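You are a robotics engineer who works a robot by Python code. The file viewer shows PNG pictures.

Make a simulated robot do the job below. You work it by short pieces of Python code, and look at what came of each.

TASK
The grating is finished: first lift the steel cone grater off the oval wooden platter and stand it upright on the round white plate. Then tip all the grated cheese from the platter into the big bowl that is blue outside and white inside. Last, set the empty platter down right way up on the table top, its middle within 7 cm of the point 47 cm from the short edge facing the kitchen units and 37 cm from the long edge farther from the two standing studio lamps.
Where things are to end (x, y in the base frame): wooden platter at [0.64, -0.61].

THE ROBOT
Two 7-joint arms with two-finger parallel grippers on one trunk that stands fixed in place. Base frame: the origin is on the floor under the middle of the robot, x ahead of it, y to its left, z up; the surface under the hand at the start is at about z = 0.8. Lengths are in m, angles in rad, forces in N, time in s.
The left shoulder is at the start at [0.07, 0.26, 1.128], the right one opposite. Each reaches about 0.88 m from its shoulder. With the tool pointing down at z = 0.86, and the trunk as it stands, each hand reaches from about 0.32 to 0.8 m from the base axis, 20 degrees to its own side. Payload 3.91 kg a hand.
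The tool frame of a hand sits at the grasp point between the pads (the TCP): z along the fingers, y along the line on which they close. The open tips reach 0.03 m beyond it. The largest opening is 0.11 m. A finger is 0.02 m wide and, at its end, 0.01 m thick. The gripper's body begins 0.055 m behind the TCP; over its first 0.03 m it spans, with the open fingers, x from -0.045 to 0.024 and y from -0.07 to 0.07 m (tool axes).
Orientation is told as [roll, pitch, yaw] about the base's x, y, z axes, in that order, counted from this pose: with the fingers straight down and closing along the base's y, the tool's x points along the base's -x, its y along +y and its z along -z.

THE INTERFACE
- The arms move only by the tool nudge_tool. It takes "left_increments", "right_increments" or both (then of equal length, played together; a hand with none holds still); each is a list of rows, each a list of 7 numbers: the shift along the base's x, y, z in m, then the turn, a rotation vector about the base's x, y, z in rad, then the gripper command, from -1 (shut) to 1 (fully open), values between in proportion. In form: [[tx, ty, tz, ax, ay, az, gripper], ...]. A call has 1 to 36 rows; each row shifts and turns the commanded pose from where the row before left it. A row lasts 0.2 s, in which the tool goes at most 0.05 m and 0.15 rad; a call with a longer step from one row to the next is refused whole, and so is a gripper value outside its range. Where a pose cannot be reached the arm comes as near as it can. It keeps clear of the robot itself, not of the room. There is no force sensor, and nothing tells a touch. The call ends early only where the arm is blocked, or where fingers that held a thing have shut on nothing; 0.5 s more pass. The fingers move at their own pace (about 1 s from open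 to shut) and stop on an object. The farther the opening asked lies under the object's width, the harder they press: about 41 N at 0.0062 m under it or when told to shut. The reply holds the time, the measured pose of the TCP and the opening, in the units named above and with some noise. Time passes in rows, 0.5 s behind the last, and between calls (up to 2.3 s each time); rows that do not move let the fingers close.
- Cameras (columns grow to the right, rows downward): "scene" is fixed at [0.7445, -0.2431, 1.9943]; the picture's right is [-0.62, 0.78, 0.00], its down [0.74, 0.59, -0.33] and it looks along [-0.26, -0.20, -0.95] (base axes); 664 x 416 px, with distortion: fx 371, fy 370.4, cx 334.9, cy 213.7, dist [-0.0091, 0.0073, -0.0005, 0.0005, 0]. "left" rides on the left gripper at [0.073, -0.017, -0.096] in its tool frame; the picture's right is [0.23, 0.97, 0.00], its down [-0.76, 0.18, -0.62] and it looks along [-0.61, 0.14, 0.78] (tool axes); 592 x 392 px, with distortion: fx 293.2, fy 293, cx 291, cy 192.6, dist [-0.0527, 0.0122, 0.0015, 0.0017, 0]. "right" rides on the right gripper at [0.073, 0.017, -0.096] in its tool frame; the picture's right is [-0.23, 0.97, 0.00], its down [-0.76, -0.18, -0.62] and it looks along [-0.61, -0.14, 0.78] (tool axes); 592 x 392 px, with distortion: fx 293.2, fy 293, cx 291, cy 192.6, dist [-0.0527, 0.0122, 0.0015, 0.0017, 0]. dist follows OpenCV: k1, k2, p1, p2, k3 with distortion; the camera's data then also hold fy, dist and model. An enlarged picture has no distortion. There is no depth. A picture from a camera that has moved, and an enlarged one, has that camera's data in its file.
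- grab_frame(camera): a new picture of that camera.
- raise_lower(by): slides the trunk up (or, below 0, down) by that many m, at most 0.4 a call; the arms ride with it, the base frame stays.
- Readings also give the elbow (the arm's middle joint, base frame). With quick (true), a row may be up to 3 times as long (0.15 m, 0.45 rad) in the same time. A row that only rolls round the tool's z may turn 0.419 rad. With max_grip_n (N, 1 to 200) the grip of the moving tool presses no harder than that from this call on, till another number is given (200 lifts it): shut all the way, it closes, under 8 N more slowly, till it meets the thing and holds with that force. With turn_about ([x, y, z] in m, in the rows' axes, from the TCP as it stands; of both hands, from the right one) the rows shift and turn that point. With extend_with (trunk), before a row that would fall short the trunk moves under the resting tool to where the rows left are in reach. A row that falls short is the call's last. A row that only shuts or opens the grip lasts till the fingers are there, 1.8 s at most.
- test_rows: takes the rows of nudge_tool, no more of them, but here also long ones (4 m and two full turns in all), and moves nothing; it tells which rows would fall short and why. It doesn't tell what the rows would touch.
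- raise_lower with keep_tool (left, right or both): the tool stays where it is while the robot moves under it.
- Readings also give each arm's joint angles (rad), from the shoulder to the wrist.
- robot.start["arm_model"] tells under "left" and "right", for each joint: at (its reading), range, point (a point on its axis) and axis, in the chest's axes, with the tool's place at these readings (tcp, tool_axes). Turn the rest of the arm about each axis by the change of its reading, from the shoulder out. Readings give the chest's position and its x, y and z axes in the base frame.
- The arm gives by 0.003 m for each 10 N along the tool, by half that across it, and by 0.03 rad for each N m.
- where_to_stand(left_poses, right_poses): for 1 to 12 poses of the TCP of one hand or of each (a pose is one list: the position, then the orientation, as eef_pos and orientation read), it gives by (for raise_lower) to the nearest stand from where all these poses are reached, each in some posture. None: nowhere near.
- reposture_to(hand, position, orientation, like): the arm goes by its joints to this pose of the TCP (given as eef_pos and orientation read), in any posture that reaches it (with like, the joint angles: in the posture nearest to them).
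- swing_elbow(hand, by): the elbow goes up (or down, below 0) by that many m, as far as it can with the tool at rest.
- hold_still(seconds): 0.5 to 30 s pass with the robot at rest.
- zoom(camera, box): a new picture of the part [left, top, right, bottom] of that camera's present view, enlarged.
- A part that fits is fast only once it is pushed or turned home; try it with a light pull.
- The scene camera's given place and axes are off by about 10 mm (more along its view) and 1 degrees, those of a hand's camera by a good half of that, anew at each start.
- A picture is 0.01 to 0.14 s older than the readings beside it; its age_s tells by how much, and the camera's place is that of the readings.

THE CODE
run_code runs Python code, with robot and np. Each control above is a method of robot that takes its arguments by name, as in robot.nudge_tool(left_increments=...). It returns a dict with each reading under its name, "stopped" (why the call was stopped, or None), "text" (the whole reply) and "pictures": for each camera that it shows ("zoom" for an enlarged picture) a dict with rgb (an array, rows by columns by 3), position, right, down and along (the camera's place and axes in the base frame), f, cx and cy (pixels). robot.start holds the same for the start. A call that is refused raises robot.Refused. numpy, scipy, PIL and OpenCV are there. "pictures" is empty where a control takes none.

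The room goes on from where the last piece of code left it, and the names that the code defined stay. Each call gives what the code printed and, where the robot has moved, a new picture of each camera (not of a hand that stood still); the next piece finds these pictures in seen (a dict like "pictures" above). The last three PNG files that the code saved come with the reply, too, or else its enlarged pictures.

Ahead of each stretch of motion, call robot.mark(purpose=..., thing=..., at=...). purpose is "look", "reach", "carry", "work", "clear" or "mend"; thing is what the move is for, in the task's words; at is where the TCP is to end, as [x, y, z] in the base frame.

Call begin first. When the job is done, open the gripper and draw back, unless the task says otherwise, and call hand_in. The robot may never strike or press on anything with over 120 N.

Request:
begin()

```text
The code runs in /workdir/runs/start0.
time_s: 0.0
left_eef_pos: [0.3834, -0.053, 1.2826]
left_orientation: [-0.002, 0.001, 0.0]
left_grip_width: 0.11
left_joint angles: [2.887, -0.197, -2.164, 1.377, -0.756, 1.419, -2.904]
left_elbow: [0.1801, 0.1593, 1.4786]
right_eef_pos: [0.3471, -0.5142, 1.171]
right_orientation: [0.0, 0.002, 0.0]
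right_grip_width: 0.1101
right_joint angles: [0.019, 2.398, 0.159, 1.859, -1.44, 0.836, 1.977]
right_elbow: [0.0954, -0.5145, 1.4105]
trunk travel left (down, up): [-0.638, 0.302]
chest position: [0.0, -0.0015, 1.1289]
chest axes: [[1.0, 0.0002, -0.0001], [-0.0002, 1.0, 0.0003], [0.0001, -0.0003, 1.0]]
at 0 s; pictures: scene, right, left
```

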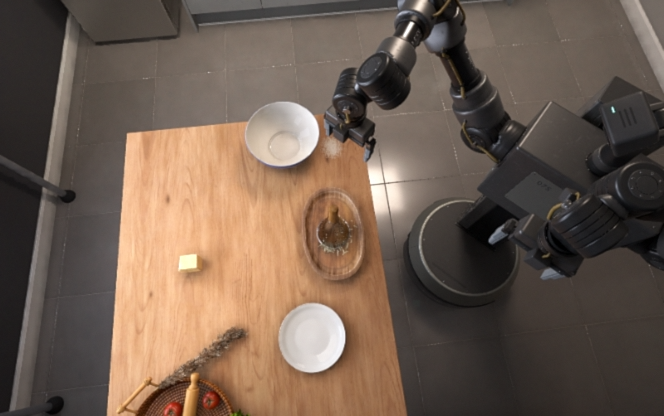

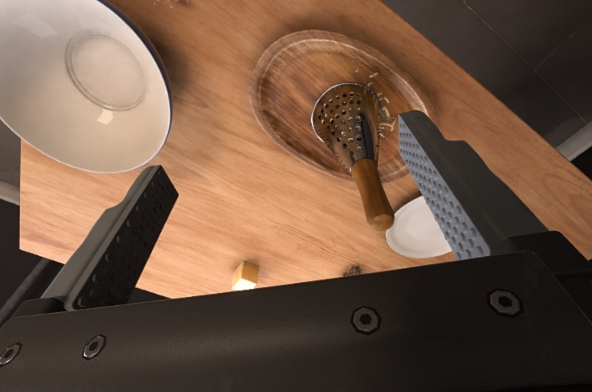

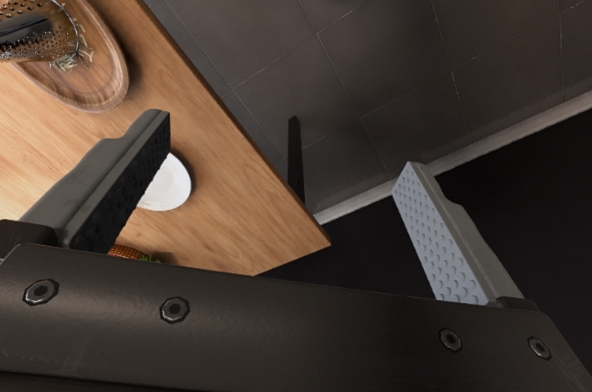

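```python
import numpy as np, json
from PIL import Image
S=robot.start
print(S.keys())
for k,v in S.items():
    if k not in('pictures','text'): print(k,v)
for c,p in S['pictures'].items():
    print(c,{k:v for k,v in p.items() if k!='rgb'})
z=robot.zoom(camera='scene',box=[270,175,400,290])
print({k:v for k,v in z['pictures']['zoom'].items() if k!='rgb'}, z['pictures']['zoom']['rgb'].shape)
z=robot.zoom(camera='right',box=[230,10,450,240])
z=robot.zoom(camera='left',box=[0,0,200,140])
```

```text
dict_keys(['stopped', 'text', 'time_s', 'left_eef_pos', 'left_orientation', 'left_grip_width', 'left_joint angles', 'left_elbow', 'right_eef_pos', 'right_orientation', 'right_grip_width', 'right_joint angles', 'right_elbow', 'trunk travel left (down, up)', 'chest position', 'chest axes', 'pictures', 'arm_model'])
stopped None
time_s 0.0
left_eef_pos [0.3834, -0.053, 1.2826]
left_orientation [-0.002, 0.001, 0.0]
left_grip_width 0.11
left_joint angles [2.887, -0.197, -2.164, 1.377, -0.756, 1.419, -2.904]
left_elbow [0.1801, 0.1593, 1.4786]
right_eef_pos [0.3471, -0.5142, 1.171]
right_orientation [0.0, 0.002, 0.0]
right_grip_width 0.1101
right_joint angles [0.019, 2.398, 0.159, 1.859, -1.44, 0.836, 1.977]
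right_elbow [0.0954, -0.5145, 1.4105]
trunk travel left (down, up) [-0.638, 0.302]
chest position [0.0, -0.0015, 1.1289]
chest axes [[1.0, 0.0002, -0.0001], [-0.0002, 1.0, 0.0003], [0.0001, -0.0003, 1.0]]
arm_model {'left': {'at': [2.88643, -0.1967, -2.16491, 1.37741, -0.7552, 1.41965, -2.90423], 'range': [[-1.15192, 2.96706], [-0.40143, 2.56563], [-2.56563, 2.56563], [0.03491, 2.51327], [-1.46608, 1.46608], [-2.00713, 2.00713], [-3.00197, 3.00197]], 'point': [[0.0699, 0.1881, 0.0], [0.0699, 0.2604, 0.0], [0.098, 0.2383, 0.1078], [0.179, 0.1614, 0.3499], [0.3087, -0.0335, 0.3551], [0.3832, -0.0515, 0.3434], [0.3832, -0.0515, 0.2884]], 'axis': [[0.0, -1.0, 0.0003], [-0.9677, 0.0001, 0.2523], [-0.2474, 0.1951, -0.9491], [0.8295, 0.5489, -0.1034], [-0.1466, 0.0353, -0.9886], [0.2345, 0.9721, 0.0], [0.0002, 0.0, 1.0]], 'slides': [False, False, False, False, False, False, False], 'tcp': [0.3831, -0.0515, 0.1534], 'tool_axes': [[-1.0, -0.0006, 0.0002], [-0.0006, 1.0, 0.0], [-0.0002, 0.0, -1.0]]}, 'right': {'at': [0.01955, 2.39808, 0.15917, 1.85808, -1.44042, 0.83566, 1.97746], 'range': [[-1.15192, 2.96706], [-0.40143, 2.56563], [-2.56563, 2.56563], [0.03491, 2.51327], [-1.46608, 1.46608], [-2.00713, 2.00713], [-3.00197, 3.00197]], 'point': [[0.0699, -0.1875, 0.0001], [0.0699, -0.2599, 0.0001], [0.0682, -0.3367, 0.0837], [0.095, -0.5123, 0.2826], [0.3234, -0.4609, 0.2854], [0.3461, -0.5137, 0.2334], [0.3461, -0.5138, 0.1784]], 'axis': [[0.0, -1.0, 0.0003], [-0.9998, 0.0, -0.0196], [-0.0145, -0.6767, 0.7362], [-0.1716, 0.727, 0.6649], [0.2652, -0.6159, 0.7419], [0.9184, 0.3956, 0.0], [0.0001, -0.0002, -1.0]], 'slides': [False, False, False, False, False, False, False], 'tcp': [0.3462, -0.5138, 0.0434], 'tool_axes': [[-1.0, -0.0001, -0.0001], [-0.0001, 1.0, -0.0002], [0.0001, -0.0002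, -1.0]]}}
scene {'position': array([ 0.7445, -0.2431,  1.9943]), 'right': array([-0.6242,  0.7812,  0.    ]), 'down': array([ 0.7384,  0.59  , -0.3265]), 'along': array([-0.2551, -0.2038, -0.9452]), 'f': 371.0, 'cx': 334.9, 'cy': 213.7, 'fy': 370.4, 'dist': array([-0.0091,  0.0073, -0.0005,  0.0005,  0.    ]), 'model': 'radial', 'age_s': 0.107}
right {'position': array([ 0.2735, -0.4987,  1.2676]), 'right': array([ 2.269e-01,  9.739e-01, -2.000e-04]), 'down': array([ 0.7615, -0.1773,  0.6235]), 'along': array([ 0.6072, -0.1416, -0.7818]), 'f': 293.2, 'cx': 291.0, 'cy': 192.6, 'fy': 293.0, 'dist': array([-0.0527,  0.0122,  0.0015,  0.0017,  0.    ]), 'model': 'radial', 'age_s': 0.044}
left {'position': array([ 0.3107, -0.0689,  1.3765]), 'right': array([-2.281e-01,  9.737e-01, -1.000e-04]), 'down': array([0.7609, 0.1783, 0.6238]), 'along': array([ 0.6074,  0.1422, -0.7815]), 'f': 293.2, 'cx': 291.0, 'cy': 192.6, 'fy': 293.0, 'dist': array([-0.0527,  0.0122,  0.0015,  0.0017,  0.    ]), 'model': 'radial', 'age_s': 0.043}
{'position': array([ 0.7445, -0.2431,  1.9943]), 'right': array([-0.6242,  0.7812,  0.    ]), 'down': array([ 0.7384,  0.59  , -0.3265]), 'along': array([-0.2551, -0.2038, -0.9452]), 'f': 1335.4, 'cx': 331.6, 'cy': 139.4, 'age_s': 0.107} (415, 664, 3)
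at 0 s; pictures: 002_zoom.png, 003_zoom.png, 004_zoom.png
```

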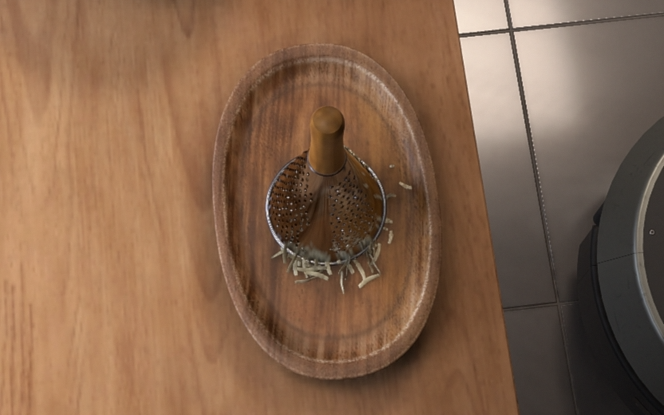

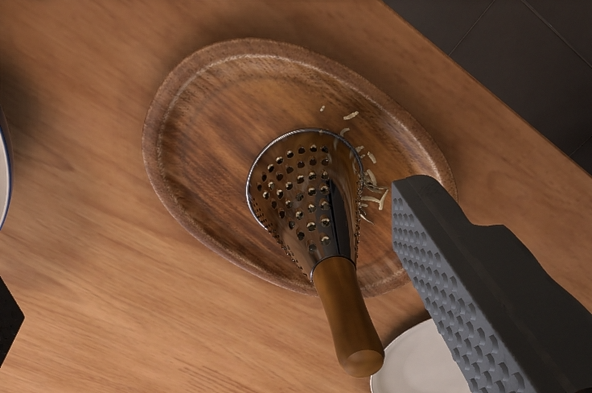

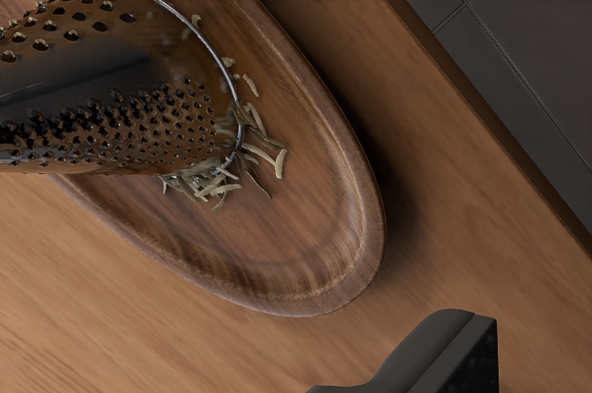

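```python
import cv2
from scipy.spatial.transform import Rotation as Rot
from scipy.optimize import least_squares
def ray(p,u,v):
    fx=p['f'];fy=p.get('fy',fx)
    K=np.array([[fx,0,p['cx']],[0,fy,p['cy']],[0,0,1.]])
    d=np.array(p.get('dist',np.zeros(5)),float)
    xy=cv2.undistortPoints(np.array([[[u,v]]],float),K,d)[0,0]
    r=xy[0]*np.array(p['right'])+xy[1]*np.array(p['down'])+np.array(p['along'])
    return np.array(p['position'],float),r/np.linalg.norm(r)
def onz(p,u,v,z):
    o,r=ray(p,u,v); return o+r*(z-o[2])/r[2]
def proj(p,X):
    X=np.atleast_2d(X)-np.array(p['position'])
    C=np.stack([X@np.array(p['right']),X@np.array(p['down']),X@np.array(p['along'])],1)
    fx=p['f'];fy=p.get('fy',fx)
    K=np.array([[fx,0,p['cx']],[0,fy,p['cy']],[0,0,1.]])
    d=np.array(p.get('dist',np.zeros(5)),float)
    return cv2.projectPoints(C.reshape(-1,1,3),np.zeros(3),np.zeros(3),K,d)[0].reshape(-1,2)
def tri(obs):
    A=np.zeros((3,3));b=np.zeros(3);R=[]
    for p,u,v in obs:
        o,r=ray(p,u,v);M=np.eye(3)-np.outer(r,r);A+=M;b+=M@o;R.append((o,M))
    X=np.linalg.solve(A,b)
    return X,[float(np.linalg.norm(M@(X-o))) for o,M in R]
def zm(cam,box):
    return robot.zoom(camera=cam,box=box)['pictures']['zoom']
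def save(im,name,scale=1):
    if isinstance(im,dict): im=im['rgb']
    I=Image.fromarray(np.asarray(im).astype(np.uint8))
    if scale!=1: I=I.resize((int(I.width*scale),int(I.height*scale)),Image.LANCZOS)
    I.save(name)
P0=S['pictures']
zs_pl=zm('scene',[270,175,400,290])
zr_pl=zm('right',[230,10,450,240])
zl_pl=zm('left',[0,0,200,140])
zs_b=zm('scene',[220,85,380,185])
zr_b=zm('right',[0,0,260,190])
zs_w=zm('scene',[250,290,390,385])
save(zs_b,'a.png',1.5);save(zr_b,'b.png',1.5);save(zs_w,'c.png',1.5)
```

```text
at 0 s; pictures: a.png, b.png, c.png
```

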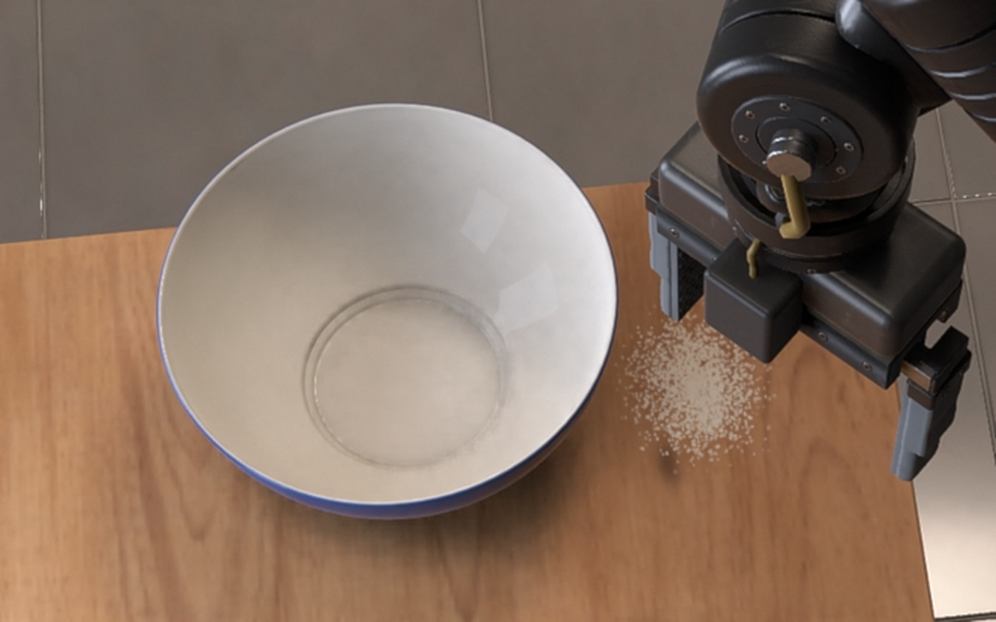

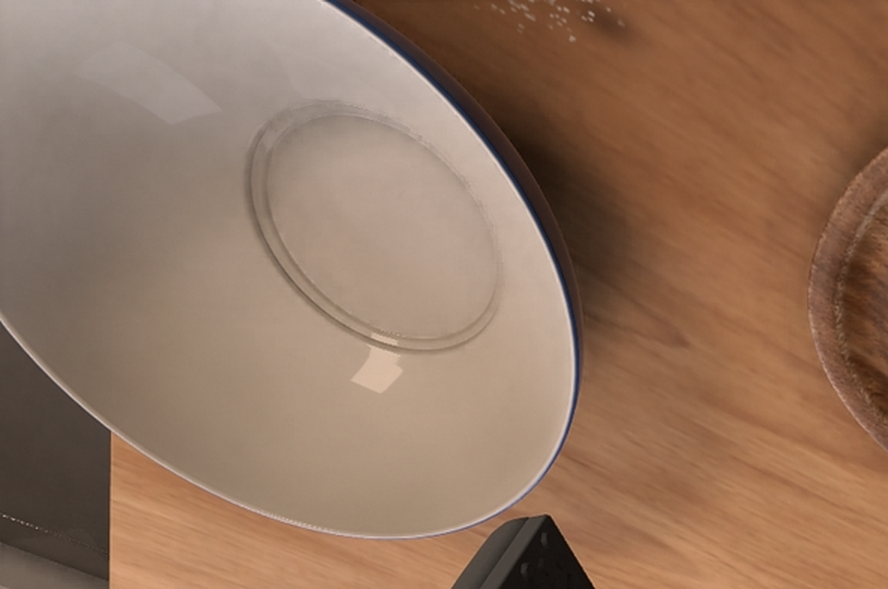

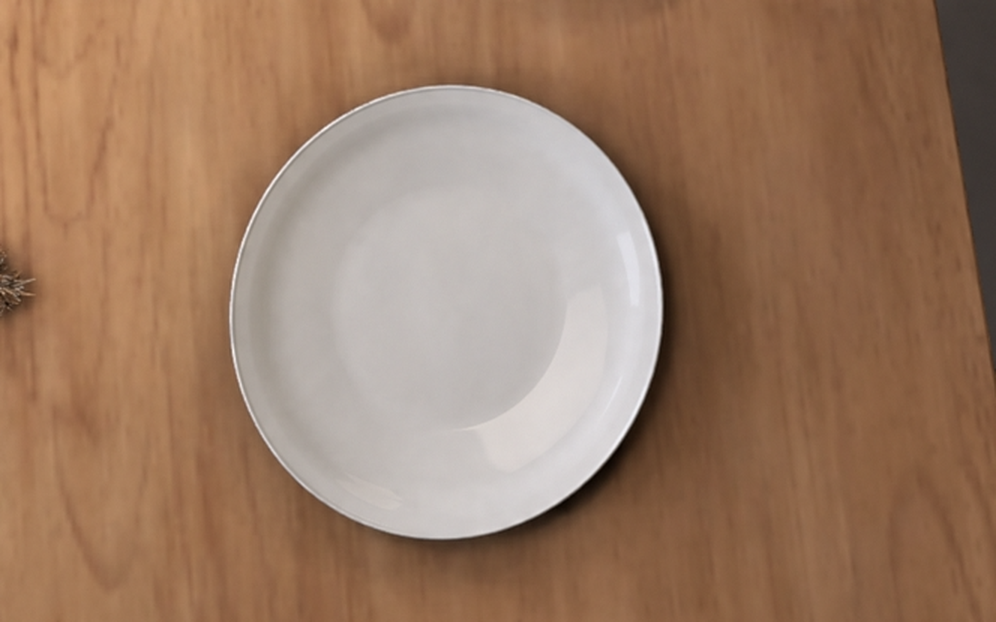

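```python
zs2=zm('scene',[300,195,370,265])
zr2=zm('right',[300,50,410,160])
zl2=zm('left',[30,0,130,80])
save(zs2,'a.png',1.5);save(zr2,'b.png',1.5);save(zl2,'c.png',1.5)
print('handle top',tri([(zs_pl,328,119),(zr_pl,364,362)]))
print('neck',tri([(zs_pl,327,159),(zr_pl,333,272)]))
print('shred',tri([(zs_pl,405,185),(zr_pl,350,115)]))
print('shred2',tri([(zs_pl,391,166),(zr_pl,322,108)]))
for n,(u,v) in dict(c1=(127,133),c2=(407,415),c3=(108,410),c4=(370,190),plat=(334,234),plate=(312,337),bowl=(283,146),cheese=(189,263)).items(): print(n,onz(P0['scene'],u,v,0.8))
print(proj(P0['scene'],[0.64,-0.61,0.8]))
```

```text
handle top (array([ 0.48378506, -0.4566839 ,  1.06671371]), [0.0015938011094837915, 0.00159380110948389])
neck (array([ 0.48456992, -0.45681914,  0.97307559]), [0.0010989350034884408, 0.0010989350034885759])
shred (array([ 0.42417483, -0.41294861,  0.83595377]), [0.0006727604356368695, 0.0006727604356369343])
shred2 (array([ 0.41552697, -0.43496943,  0.82829394]), [0.0009538611959706781, 0.0009538611959707805])
c1 [ 0.65508161 -1.29765335  0.8       ]
c2 [0.77197869 0.04384653 0.8       ]
c3 [ 1.30109583 -0.63757598  0.8       ]
c4 [ 0.27755163 -0.45971366  0.8       ]
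plat [ 0.48022801 -0.45807426  0.8       ]
plate [ 0.77814187 -0.30590517  0.8       ]
bowl [ 0.33621001 -0.81093374  0.8       ]
cheese [ 0.85250923 -0.76602877  0.8       ]
[[268.18449849 242.6699869 ]]
at 0 s; pictures: a.png, b.png, c.png
```

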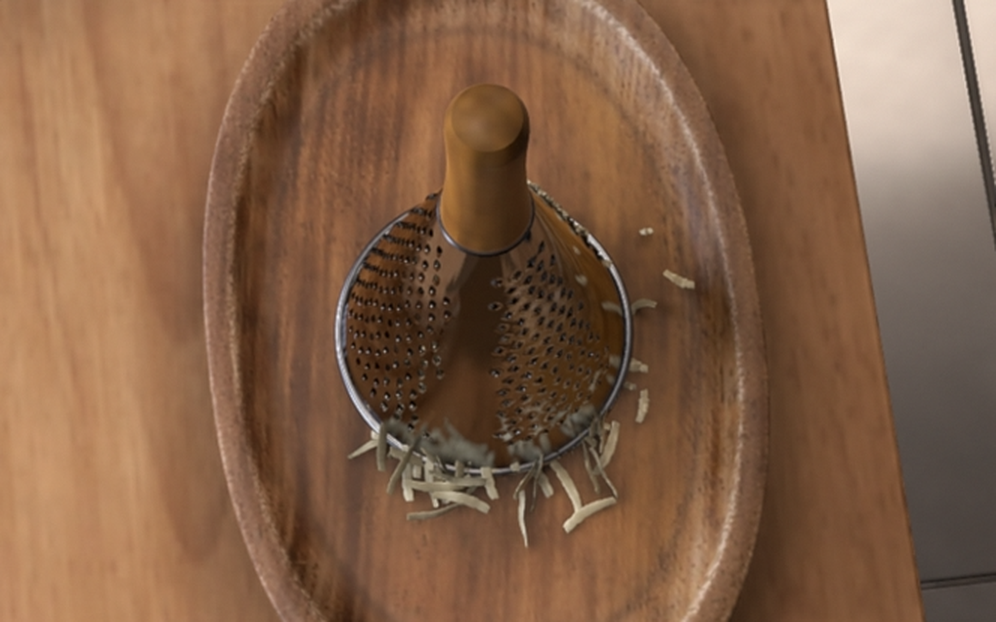

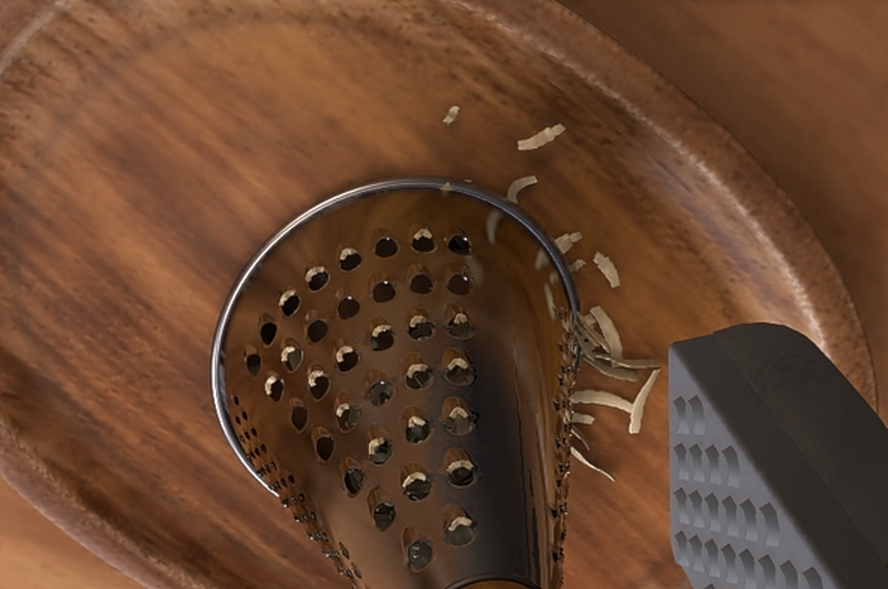

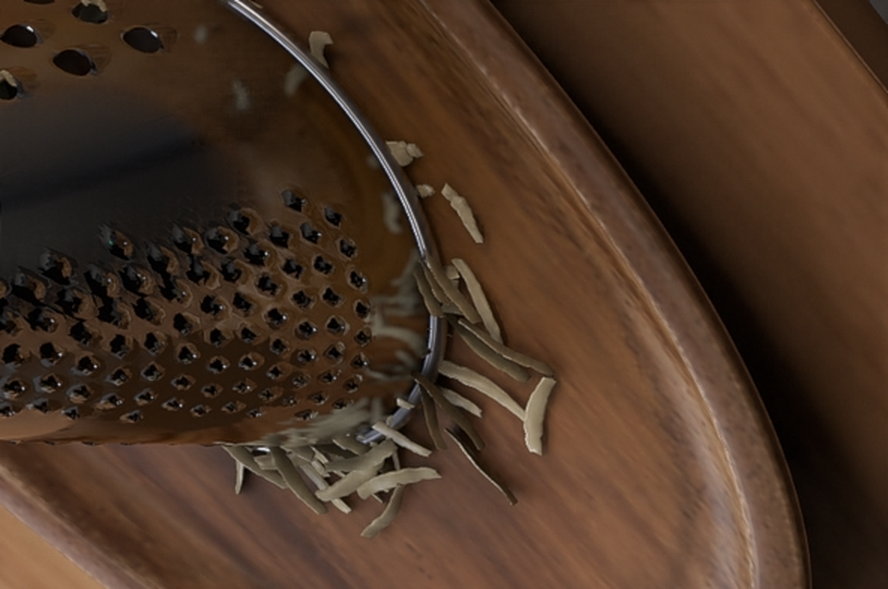

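```python
save(P0['right'],'a.png',2);save(P0['left'],'b.png',2);save(P0['scene'],'c.png',2)
```

```text
at 0 s; pictures: a.png, b.png, c.png
```

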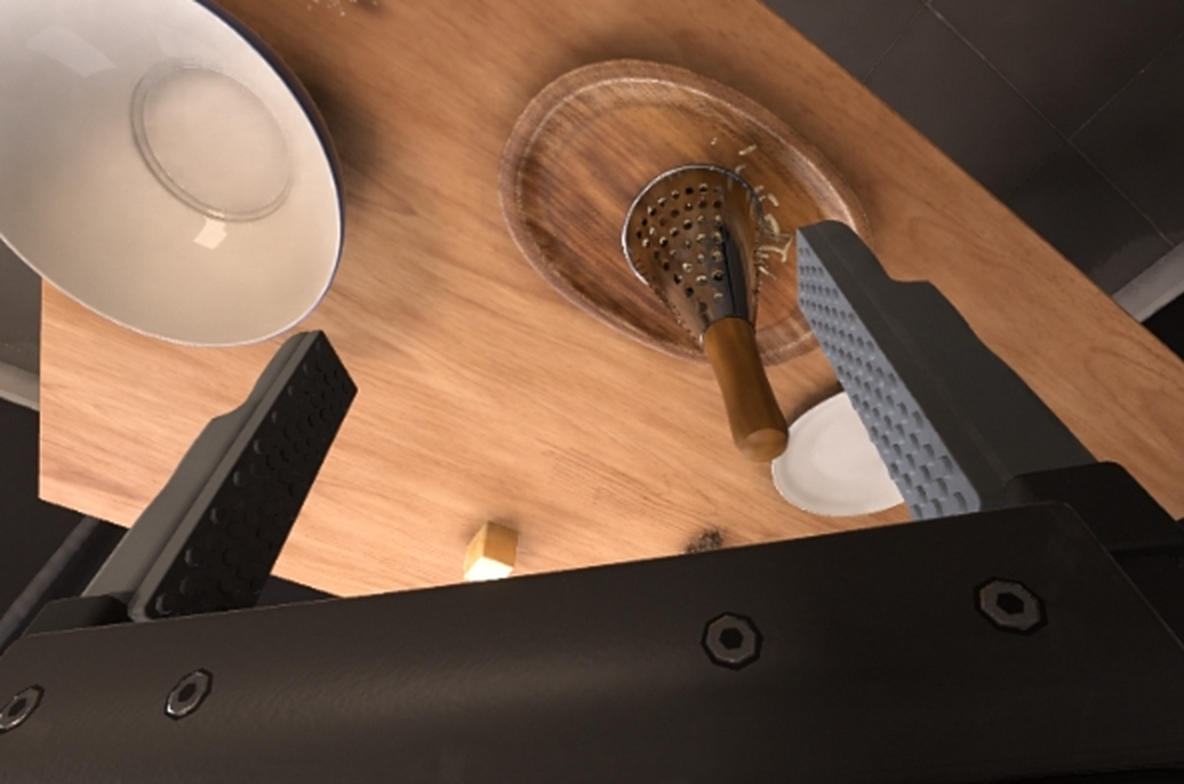

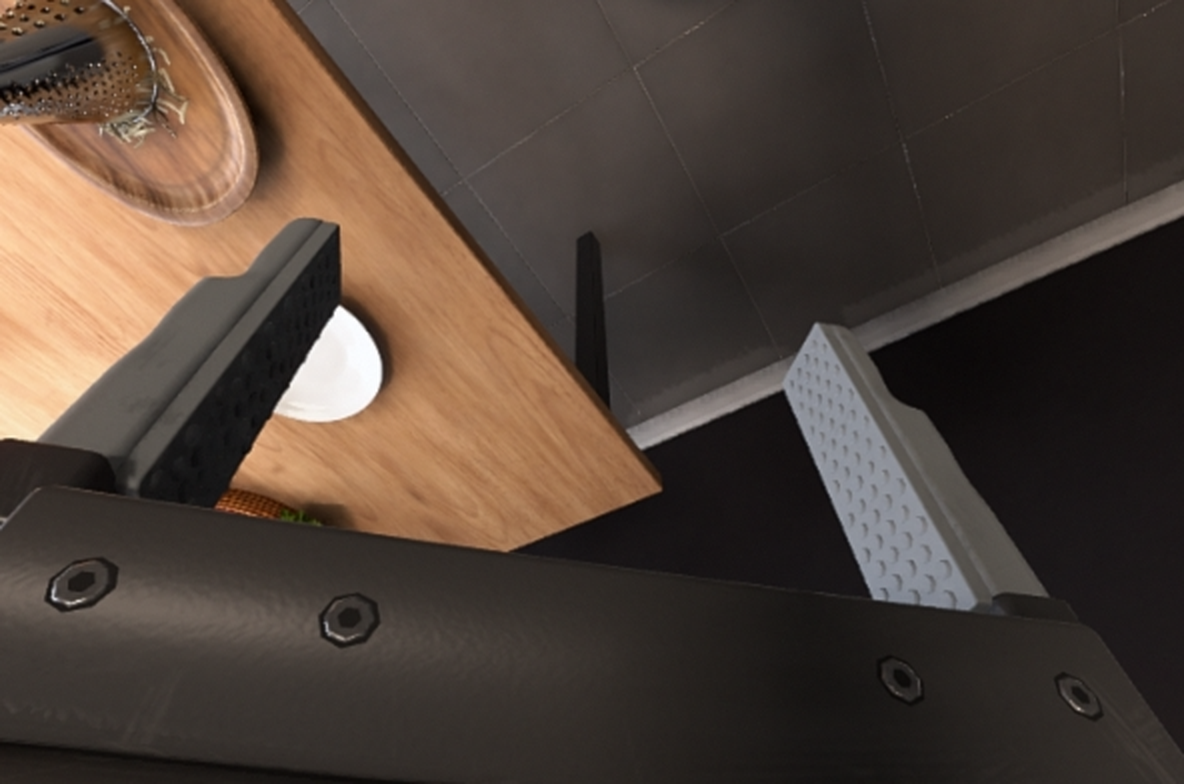

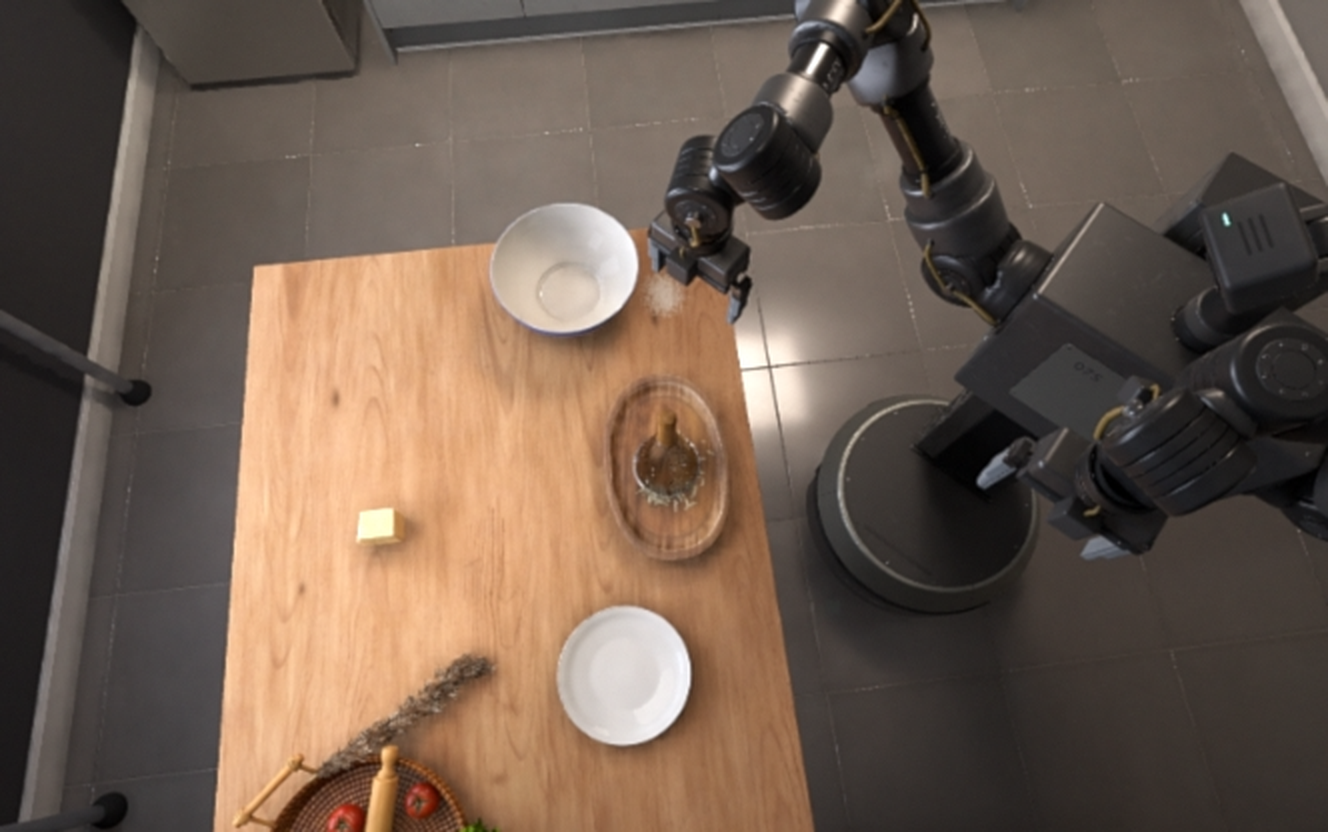

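```python
def s15(p,u,v): return (p,(u+.5)/1.5-.5,(v+.5)/1.5-.5)
def s2(p,u,v): return (p,(u+.5)/2-.5,(v+.5)/2-.5)
pts={
'A':[s15(zs2,646,232),s15(zr2,452,115)],
'B':[s15(zs2,679,280),s15(zr2,541,138)],
'C':[s15(zs2,643,405),s15(zr2,607,270),s15(zl2,462,213)],
'D':[s15(zs2,567,528),s15(zr2,634,432),s15(zl2,535,452)],
'E':[s15(zs2,614,499),s15(zr2,659,370),s15(zl2,549,379)],
'F':[s15(zs2,527,547),s15(zr2,614,480),s15(zl2,516,502)],
'top':[s15(zs2,487,118),(zr_pl,364,362)],
'corner':[s2(P0['scene'],254,266),s2(P0['right'],40,497)],
}
for k,o in pts.items(): print(k,*[np.round(a,4) for a in tri(o)])
for u,v in [(636,68),(464,180),(722,236),(903,141)]:
    X=onz(*s2(P0['left'],u,v),0);print('left floor',X,proj(P0['scene'],X)*2,proj(P0['right'],X)*2)
for u,v in [(1068,140),(928,3)]:
    X=onz(*s2(P0['right'],u,v),0);print('right floor',X,proj(P0['scene'],X)*2,proj(P0['left'],X)*2)
def rect(p,z,x0,x1,y0,y1,res=0.001):
    xs=np.arange(x1,x0,-res);ys=np.arange(y1,y0,-res)
    X,Y=np.meshgrid(xs,ys,indexing='ij')
    Pp=np.stack([X.ravel(),Y.ravel(),np.full(X.size,z)],1)
    C=(Pp-np.array(p['position']))@np.stack([p['right'],p['down'],p['along']],1)
    x=C[:,0]/C[:,2];y=C[:,1]/C[:,2];r2=x*x+y*y
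    k1,k2,p1,p2,k3=p.get('dist',np.zeros(5))
    f=1+k1*r2+k2*r2*r2
    u=(x*f+2*p1*x*y+p2*(r2+2*x*x))*p['f']+p['cx'];v=(y*f+p1*(r2+2*y*y)+2*p2*x*y)*p.get('fy',p['f'])+p['cy']
    u[C[:,2]<0]=-9
    return cv2.remap(np.ascontiguousarray(p['rgb']).astype(np.uint8),u.reshape(X.shape).astype(np.float32),v.reshape(X.shape).astype(np.float32),cv2.INTER_CUBIC)
for c,n in zip(['scene','right','left'],'abc'): save(rect(P0[c],0.81,0.1,1.0,-1.0,0.0),n+'.png')
```

```text
A [ 0.4154 -0.4344  0.8291] [0.0007 0.0007]
B [ 0.4246 -0.4124  0.8366] [0.0007 0.0007]
C [ 0.4682 -0.3949  0.8313] [0.0012 0.0008 0.0012]
D [ 0.522  -0.3881  0.8324] [0.0008 0.0006 0.0009]
E [ 0.5027 -0.381   0.8326] [0.0013 0.0011 0.0012]
F [ 0.5365 -0.3949  0.8335] [0.0009 0.0008 0.0014]
top [ 0.4844 -0.4567  1.0662] [0.0015 0.0015]
corner [ 0.656  -1.2984  0.7986] [0.0019 0.0019]
left floor [0.51428391 0.09449289 0.        ] [[830.85635255 695.72132205]] [[922.72391082   3.5185922 ]]
left floor [ 0.8377356  -0.23383586  0.        ] [[649.55345743 715.90411977]] [[755.2881231  202.79135008]]
left floor [0.83250135 0.41217714 0.        ] [[865.48568021 898.24860955]] [[1060.0219137  138.6320152]]
left floor [0.51345775 0.73123669 0.        ] [[1053.8032256   873.80288685]] [[1306.14291834  -88.10895544]]
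right floor [0.83774951 0.42870627 0.        ] [[870.1523504  905.34852338]] [[726.91826738 238.84079534]]
right floor [5.14359180e-01 1.03168587e-01 2.22044605e-16] [[833.66936366 698.01242856]] [[639.43054849  68.57886912]]
at 0 s; pictures: a.png, b.png, c.png
```

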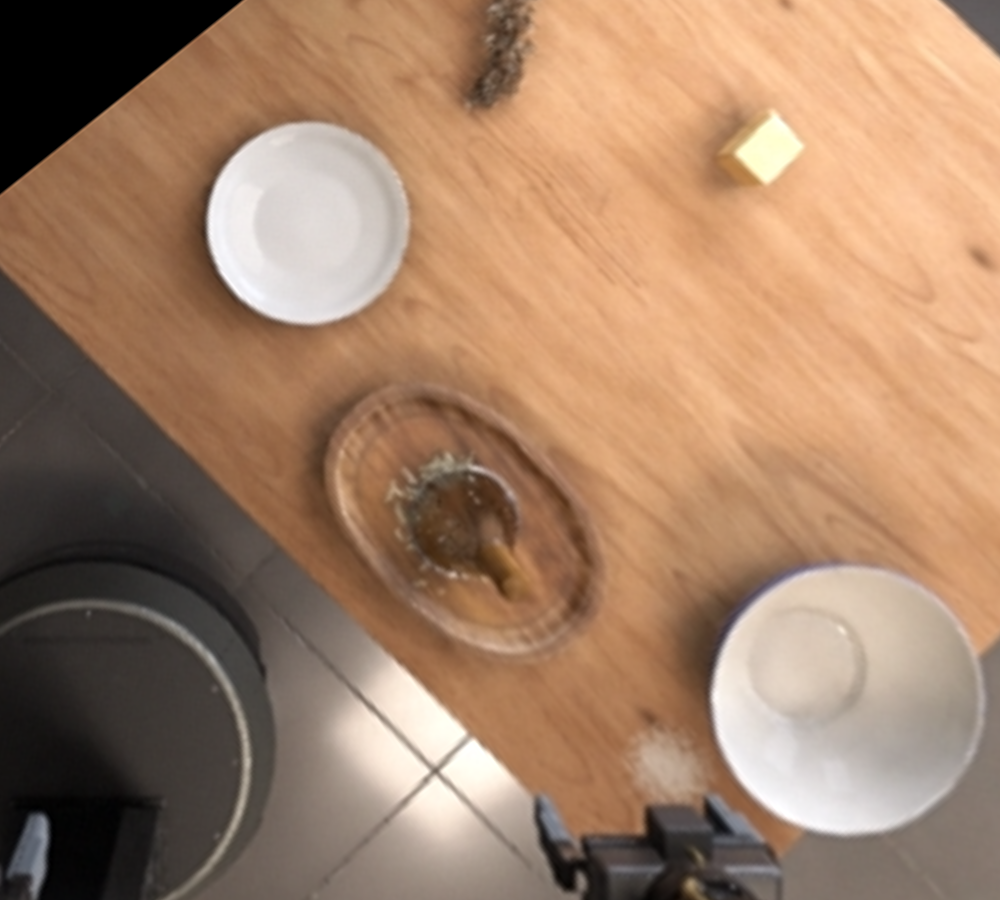

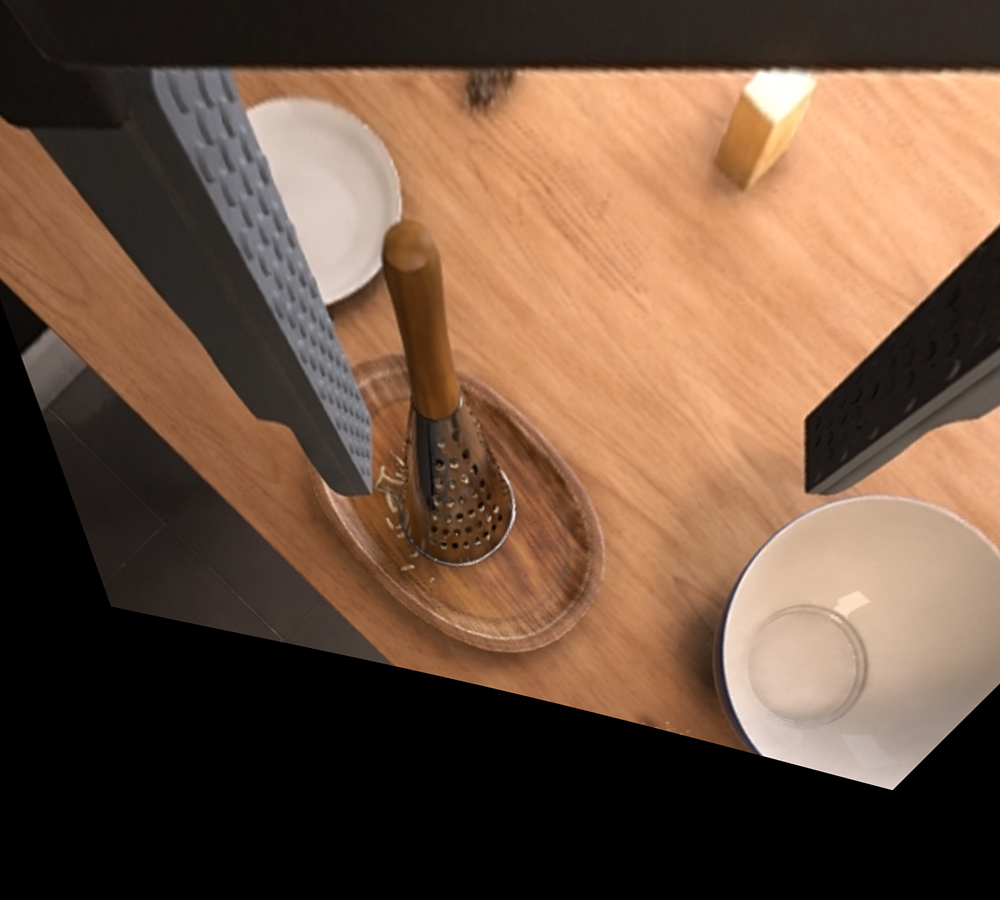

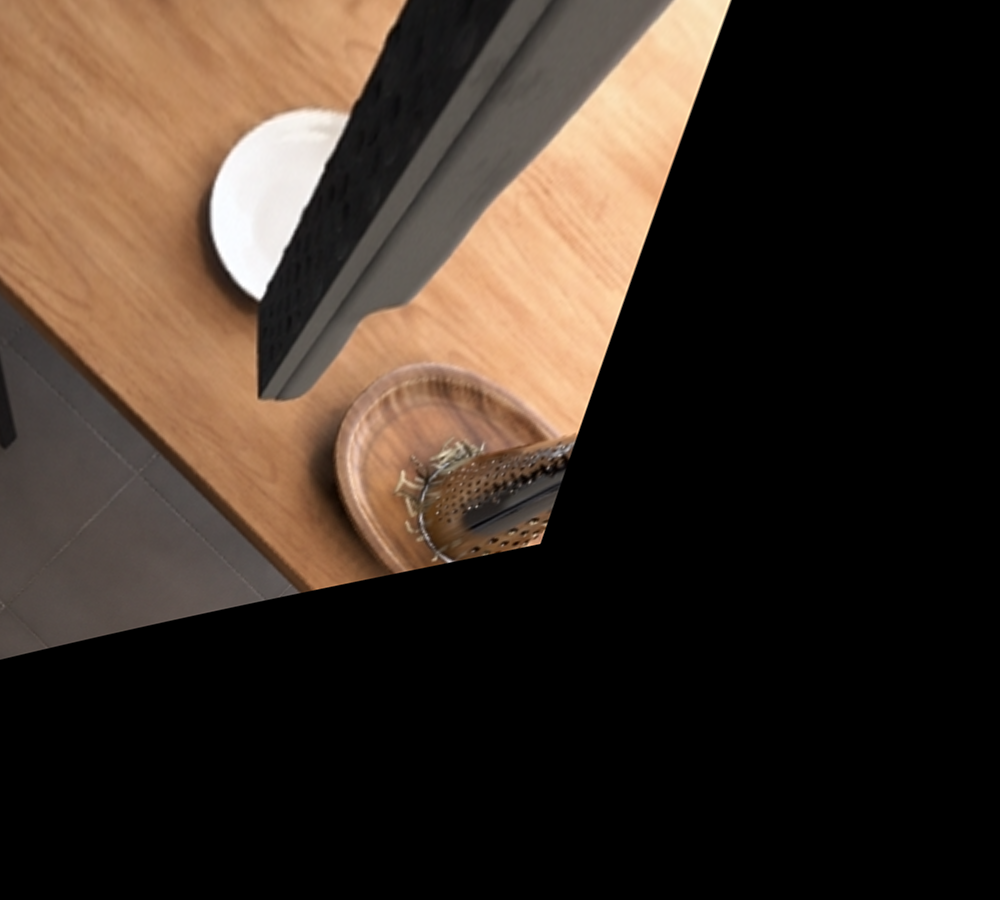

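```python
# table height by texture matching
def hp(im):
    g=cv2.cvtColor(im,cv2.COLOR_RGB2GRAY).astype(np.float32); g=np.log(g+5)
    return cv2.GaussianBlur(g,(0,0),1.5)-cv2.GaussianBlur(g,(0,0),8)
def zoomat(cam,X,half):
    p=robot.grab_frame(camera=cam)['pictures'][cam]
    u,v=proj(p,X)[0];H,W=p['rgb'].shape[:2]
    b=[int(max(0,u-half)),int(max(0,v-half)),int(min(W,u+half)),int(min(H,v+half))]
    return zm(cam,b)
tabpts={}
for i,(x,y,cams) in enumerate([(0.76,-0.58,'rl'),(0.53,-0.70,'r'),(0.70,-0.47,'rl'),(0.72,-0.75,'r'),(0.36,-0.62,'r'),(0.72,-0.10,'l'),(0.52,-0.27,'l'),(0.85,-0.12,'l')]):
    X=np.array([x,y,0.805]);a=zoomat('scene',X,35);h=0.04
    A=hp(rect(a,0.805,x-h-.02,x+h+.02,y-h-.02,y+h+.02))[20:-20,20:-20]
    o=[(a,*proj(a,X)[0])]
    for c in cams:
        cam={'r':'right','l':'left'}[c];b=zoomat(cam,X,50)
        B=hp(rect(b,0.805,x-h-.03,x+h+.03,y-h-.03,y+h+.03))[10:-10,10:-10]
        m=cv2.matchTemplate(B,A,cv2.TM_CCOEFF_NORMED);_,mx,_,(j,ii)=cv2.minMaxLoc(m)
        d=np.array([-(ii-20),-(j-20),0])*.001
        ob=(b,*proj(b,X+d)[0])
        print(x,y,cam,round(mx,2),d,tri([o[0],ob]))
        if mx>0.6:o.append(ob)
    if len(o)>1: tabpts['t%d'%i]=o
save(np.zeros((8,8,3)),'a.png')
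```

```text
0.76 -0.58 right 0.97 [ 0.002 -0.001  0.   ] (array([ 0.75999   , -0.58008695,  0.80673671]), [0.0005948889603867368, 0.0005948889603866927])
0.76 -0.58 left 0.98 [-0.001 -0.002  0.   ] (array([ 0.75927821, -0.58077329,  0.80535375]), [0.0011044496428612562, 0.0011044496428612713])
0.53 -0.7 right 0.97 [-0.002 -0.002  0.   ] (array([ 0.52934847, -0.70206039,  0.80233764]), [0.0010143160238764634, 0.0010143160238763138])
0.7 -0.47 right 0.41 [-0.016 -0.019  0.   ] (array([ 0.70071104, -0.48147765,  0.78309262]), [0.007374471922269205, 0.007374471922269283])
0.7 -0.47 left 0.68 [-0.011 -0.012  0.   ] (array([ 0.69501009, -0.47712036,  0.80184503]), [0.00801193181717425, 0.008011931817174064])
0.72 -0.75 right 0.97 [ 0.    -0.002  0.   ] (array([ 0.71983895, -0.75097086,  0.80496601]), [0.0009339177134855383, 0.000933917713485604])
0.36 -0.62 right 0.55 [-0.004 -0.002  0.   ] (array([ 0.35734086, -0.62336999,  0.79680712]), [0.0007763003315924646, 0.0007763003315926149])
0.72 -0.1 left 0.97 [-0.001  0.002  0.   ] (array([ 0.72011708, -0.09894656,  0.80311543]), [0.0008534302143227417, 0.0008534302143227952])
0.52 -0.27 left 0.86 [-0.004  0.002  0.   ] (array([ 0.51858561, -0.27030181,  0.79811385]), [0.00017297689131551728, 0.00017297689131555942])
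0.85 -0.12 left 0.19 [0.013 0.013 0.   ] (array([ 0.85052584, -0.11364163,  0.8155792 ]), [0.007556729915100578, 0.007556729915100569])
at 0 s; pictures: a.png
```

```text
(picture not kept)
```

```python
out_pl=[(zs_pl,[(320,43),(275,51),(240,80),(220,125),(212,175),(214,230),(226,290),(250,335),(285,367),(325,379),(370,372),(405,350),(430,305),(440,255),(440,200),(428,145),(405,92),(370,58)]),
(zr_pl,[(247,38),(200,47),(165,78),(146,120),(143,155),(152,190),(180,228),(220,260),(270,283),(310,293),(300,48),(350,69),(400,106),(435,145),(453,180)]),
(zl_pl,[(50,177),(100,222),(160,264),(230,300),(300,317),(345,305),(378,268),(385,225),(370,170),(335,100),(300,50),(262,0)])]
def sup(q,t):
    cx,cy,z,a,b,th,n=q
    x=a*np.sign(np.cos(t))*abs(np.cos(t))**(2/n);y=b*np.sign(np.sin(t))*abs(np.sin(t))**(2/n)
    return np.stack([cx+x*np.cos(th)-y*np.sin(th),cy+x*np.sin(th)+y*np.cos(th),np.full_like(x,z)],1)
def res_sup(q,obs):
    cx,cy,z,a,b,th,n=q;r=[]
    for p,L in obs:
        for u,v in L:
            X=onz(p,u,v,z);dx,dy=X[0]-cx,X[1]-cy
            x=dx*np.cos(th)+dy*np.sin(th);y=-dx*np.sin(th)+dy*np.cos(th)
            s=(abs(x/a)**n+abs(y/b)**n)**(1/n);r.append(np.hypot(x,y)*(1-1/s))
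    return np.array(r)
f=least_squares(res_sup,[.48,-.46,.84,.145,.09,.78,2.2],args=(out_pl,));qpl=f.x;print(np.round(qpl,4),f.fun.std())
def circ(obs,q0):
    f=least_squares(lambda q:res_sup([q[0],q[1],q[2],q[3],q[3],0,2],obs),q0);return np.round(f.x,4),f.fun.std()
def L15(L): return [((u+.5)/1.5-.5,(v+.5)/1.5-.5) for u,v in L]
def L2(L): return [((u+.5)/2-.5,(v+.5)/2-.5) for u,v in L]
print('bowl',circ([(zs_b,L15([(390,103),(280,130),(190,208),(158,310),(190,400),(280,478),(390,503),(500,475),(585,395),(618,290),(580,190),(490,122)])),(zr_b,L15([(0,322),(110,430),(250,512),(380,539),(490,515),(560,450),(579,360),(560,270),(500,160),(420,70),(335,0)]))],[.35,-.8,.92,.12]))
print('bowl floor',circ([(zs_b,L15([(410,299),(340,322),(314,385),(345,448),(410,467),(475,440),(503,380),(480,325)])),(zr_b,L15([(335,113),(280,135),(268,200),(310,280),(380,330),(440,338),(490,305),(495,240),(450,170),(390,125)]))],[.35,-.8,.82,.05]))
print('plate',circ([(zs_w,L15([(450,84),(330,122),(255,210),(230,320),(265,440),(350,518),(445,540),(560,505),(640,410),(663,305),(630,190),(550,112)])),(P0['right'],L2([(835,395),(795,420),(772,470),(790,502),(840,516),(895,506)])),(P0['left'],L2([(345,310),(372,338),(383,375),(365,408),(325,421),(285,415)]))],[.78,-.3,.82,.1]))
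print('grater base',circ([(zs2,L15([(400,215),(355,265),(336,335),(352,400),(500,473),(610,405),(633,330),(615,265),(570,215)])),(zr2,L15([(410,178),(320,203),(245,270),(211,360),(225,435),(265,485),(500,195),(560,250),(578,305)])),(zl2,L15([(245,0),(325,70),(390,155),(428,250),(446,340),(415,405)]))],[.48,-.45,.83,.05]))
def overlay(p,Xs,name,sc=1.5):
    im=cv2.resize(np.ascontiguousarray(p['rgb']).astype(np.uint8),None,fx=sc,fy=sc,interpolation=cv2.INTER_CUBIC)
    for k,X in enumerate(Xs):
        for u,v in proj(p,X):
            if abs(u)<5000 and abs(v)<5000: cv2.circle(im,(int(round((u+.5)*sc-.5)),int(round((v+.5)*sc-.5))),1,[(0,255,0),(255,0,0),(0,200,255),(255,255,0)][k%4],-1)
    save(im,name)
t=np.linspace(0,2*np.pi,100)
for p,n in zip([zs_pl,zr_pl,zl_pl],'abc'): overlay(p,[sup(qpl,t)],n+'.png',2)
```

```text
[ 0.4832 -0.4592  0.8373  0.1579  0.1038  0.7863  2.2434] 0.0015321931545301602
bowl (array([ 0.3346, -0.7971,  0.9067,  0.1234]), np.float64(0.0015451459575598766))
bowl floor (array([ 0.3342, -0.8006,  0.8094,  0.0552]), np.float64(0.0010237392489666907))
plate (array([ 0.7764, -0.3046,  0.827 ,  0.0996]), np.float64(0.0017496370619303147))
grater base (array([ 0.4826, -0.4581,  0.8317,  0.0547]), np.float64(0.0007810175472286595))
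at 0 s; pictures: a.png, b.png, c.png
```

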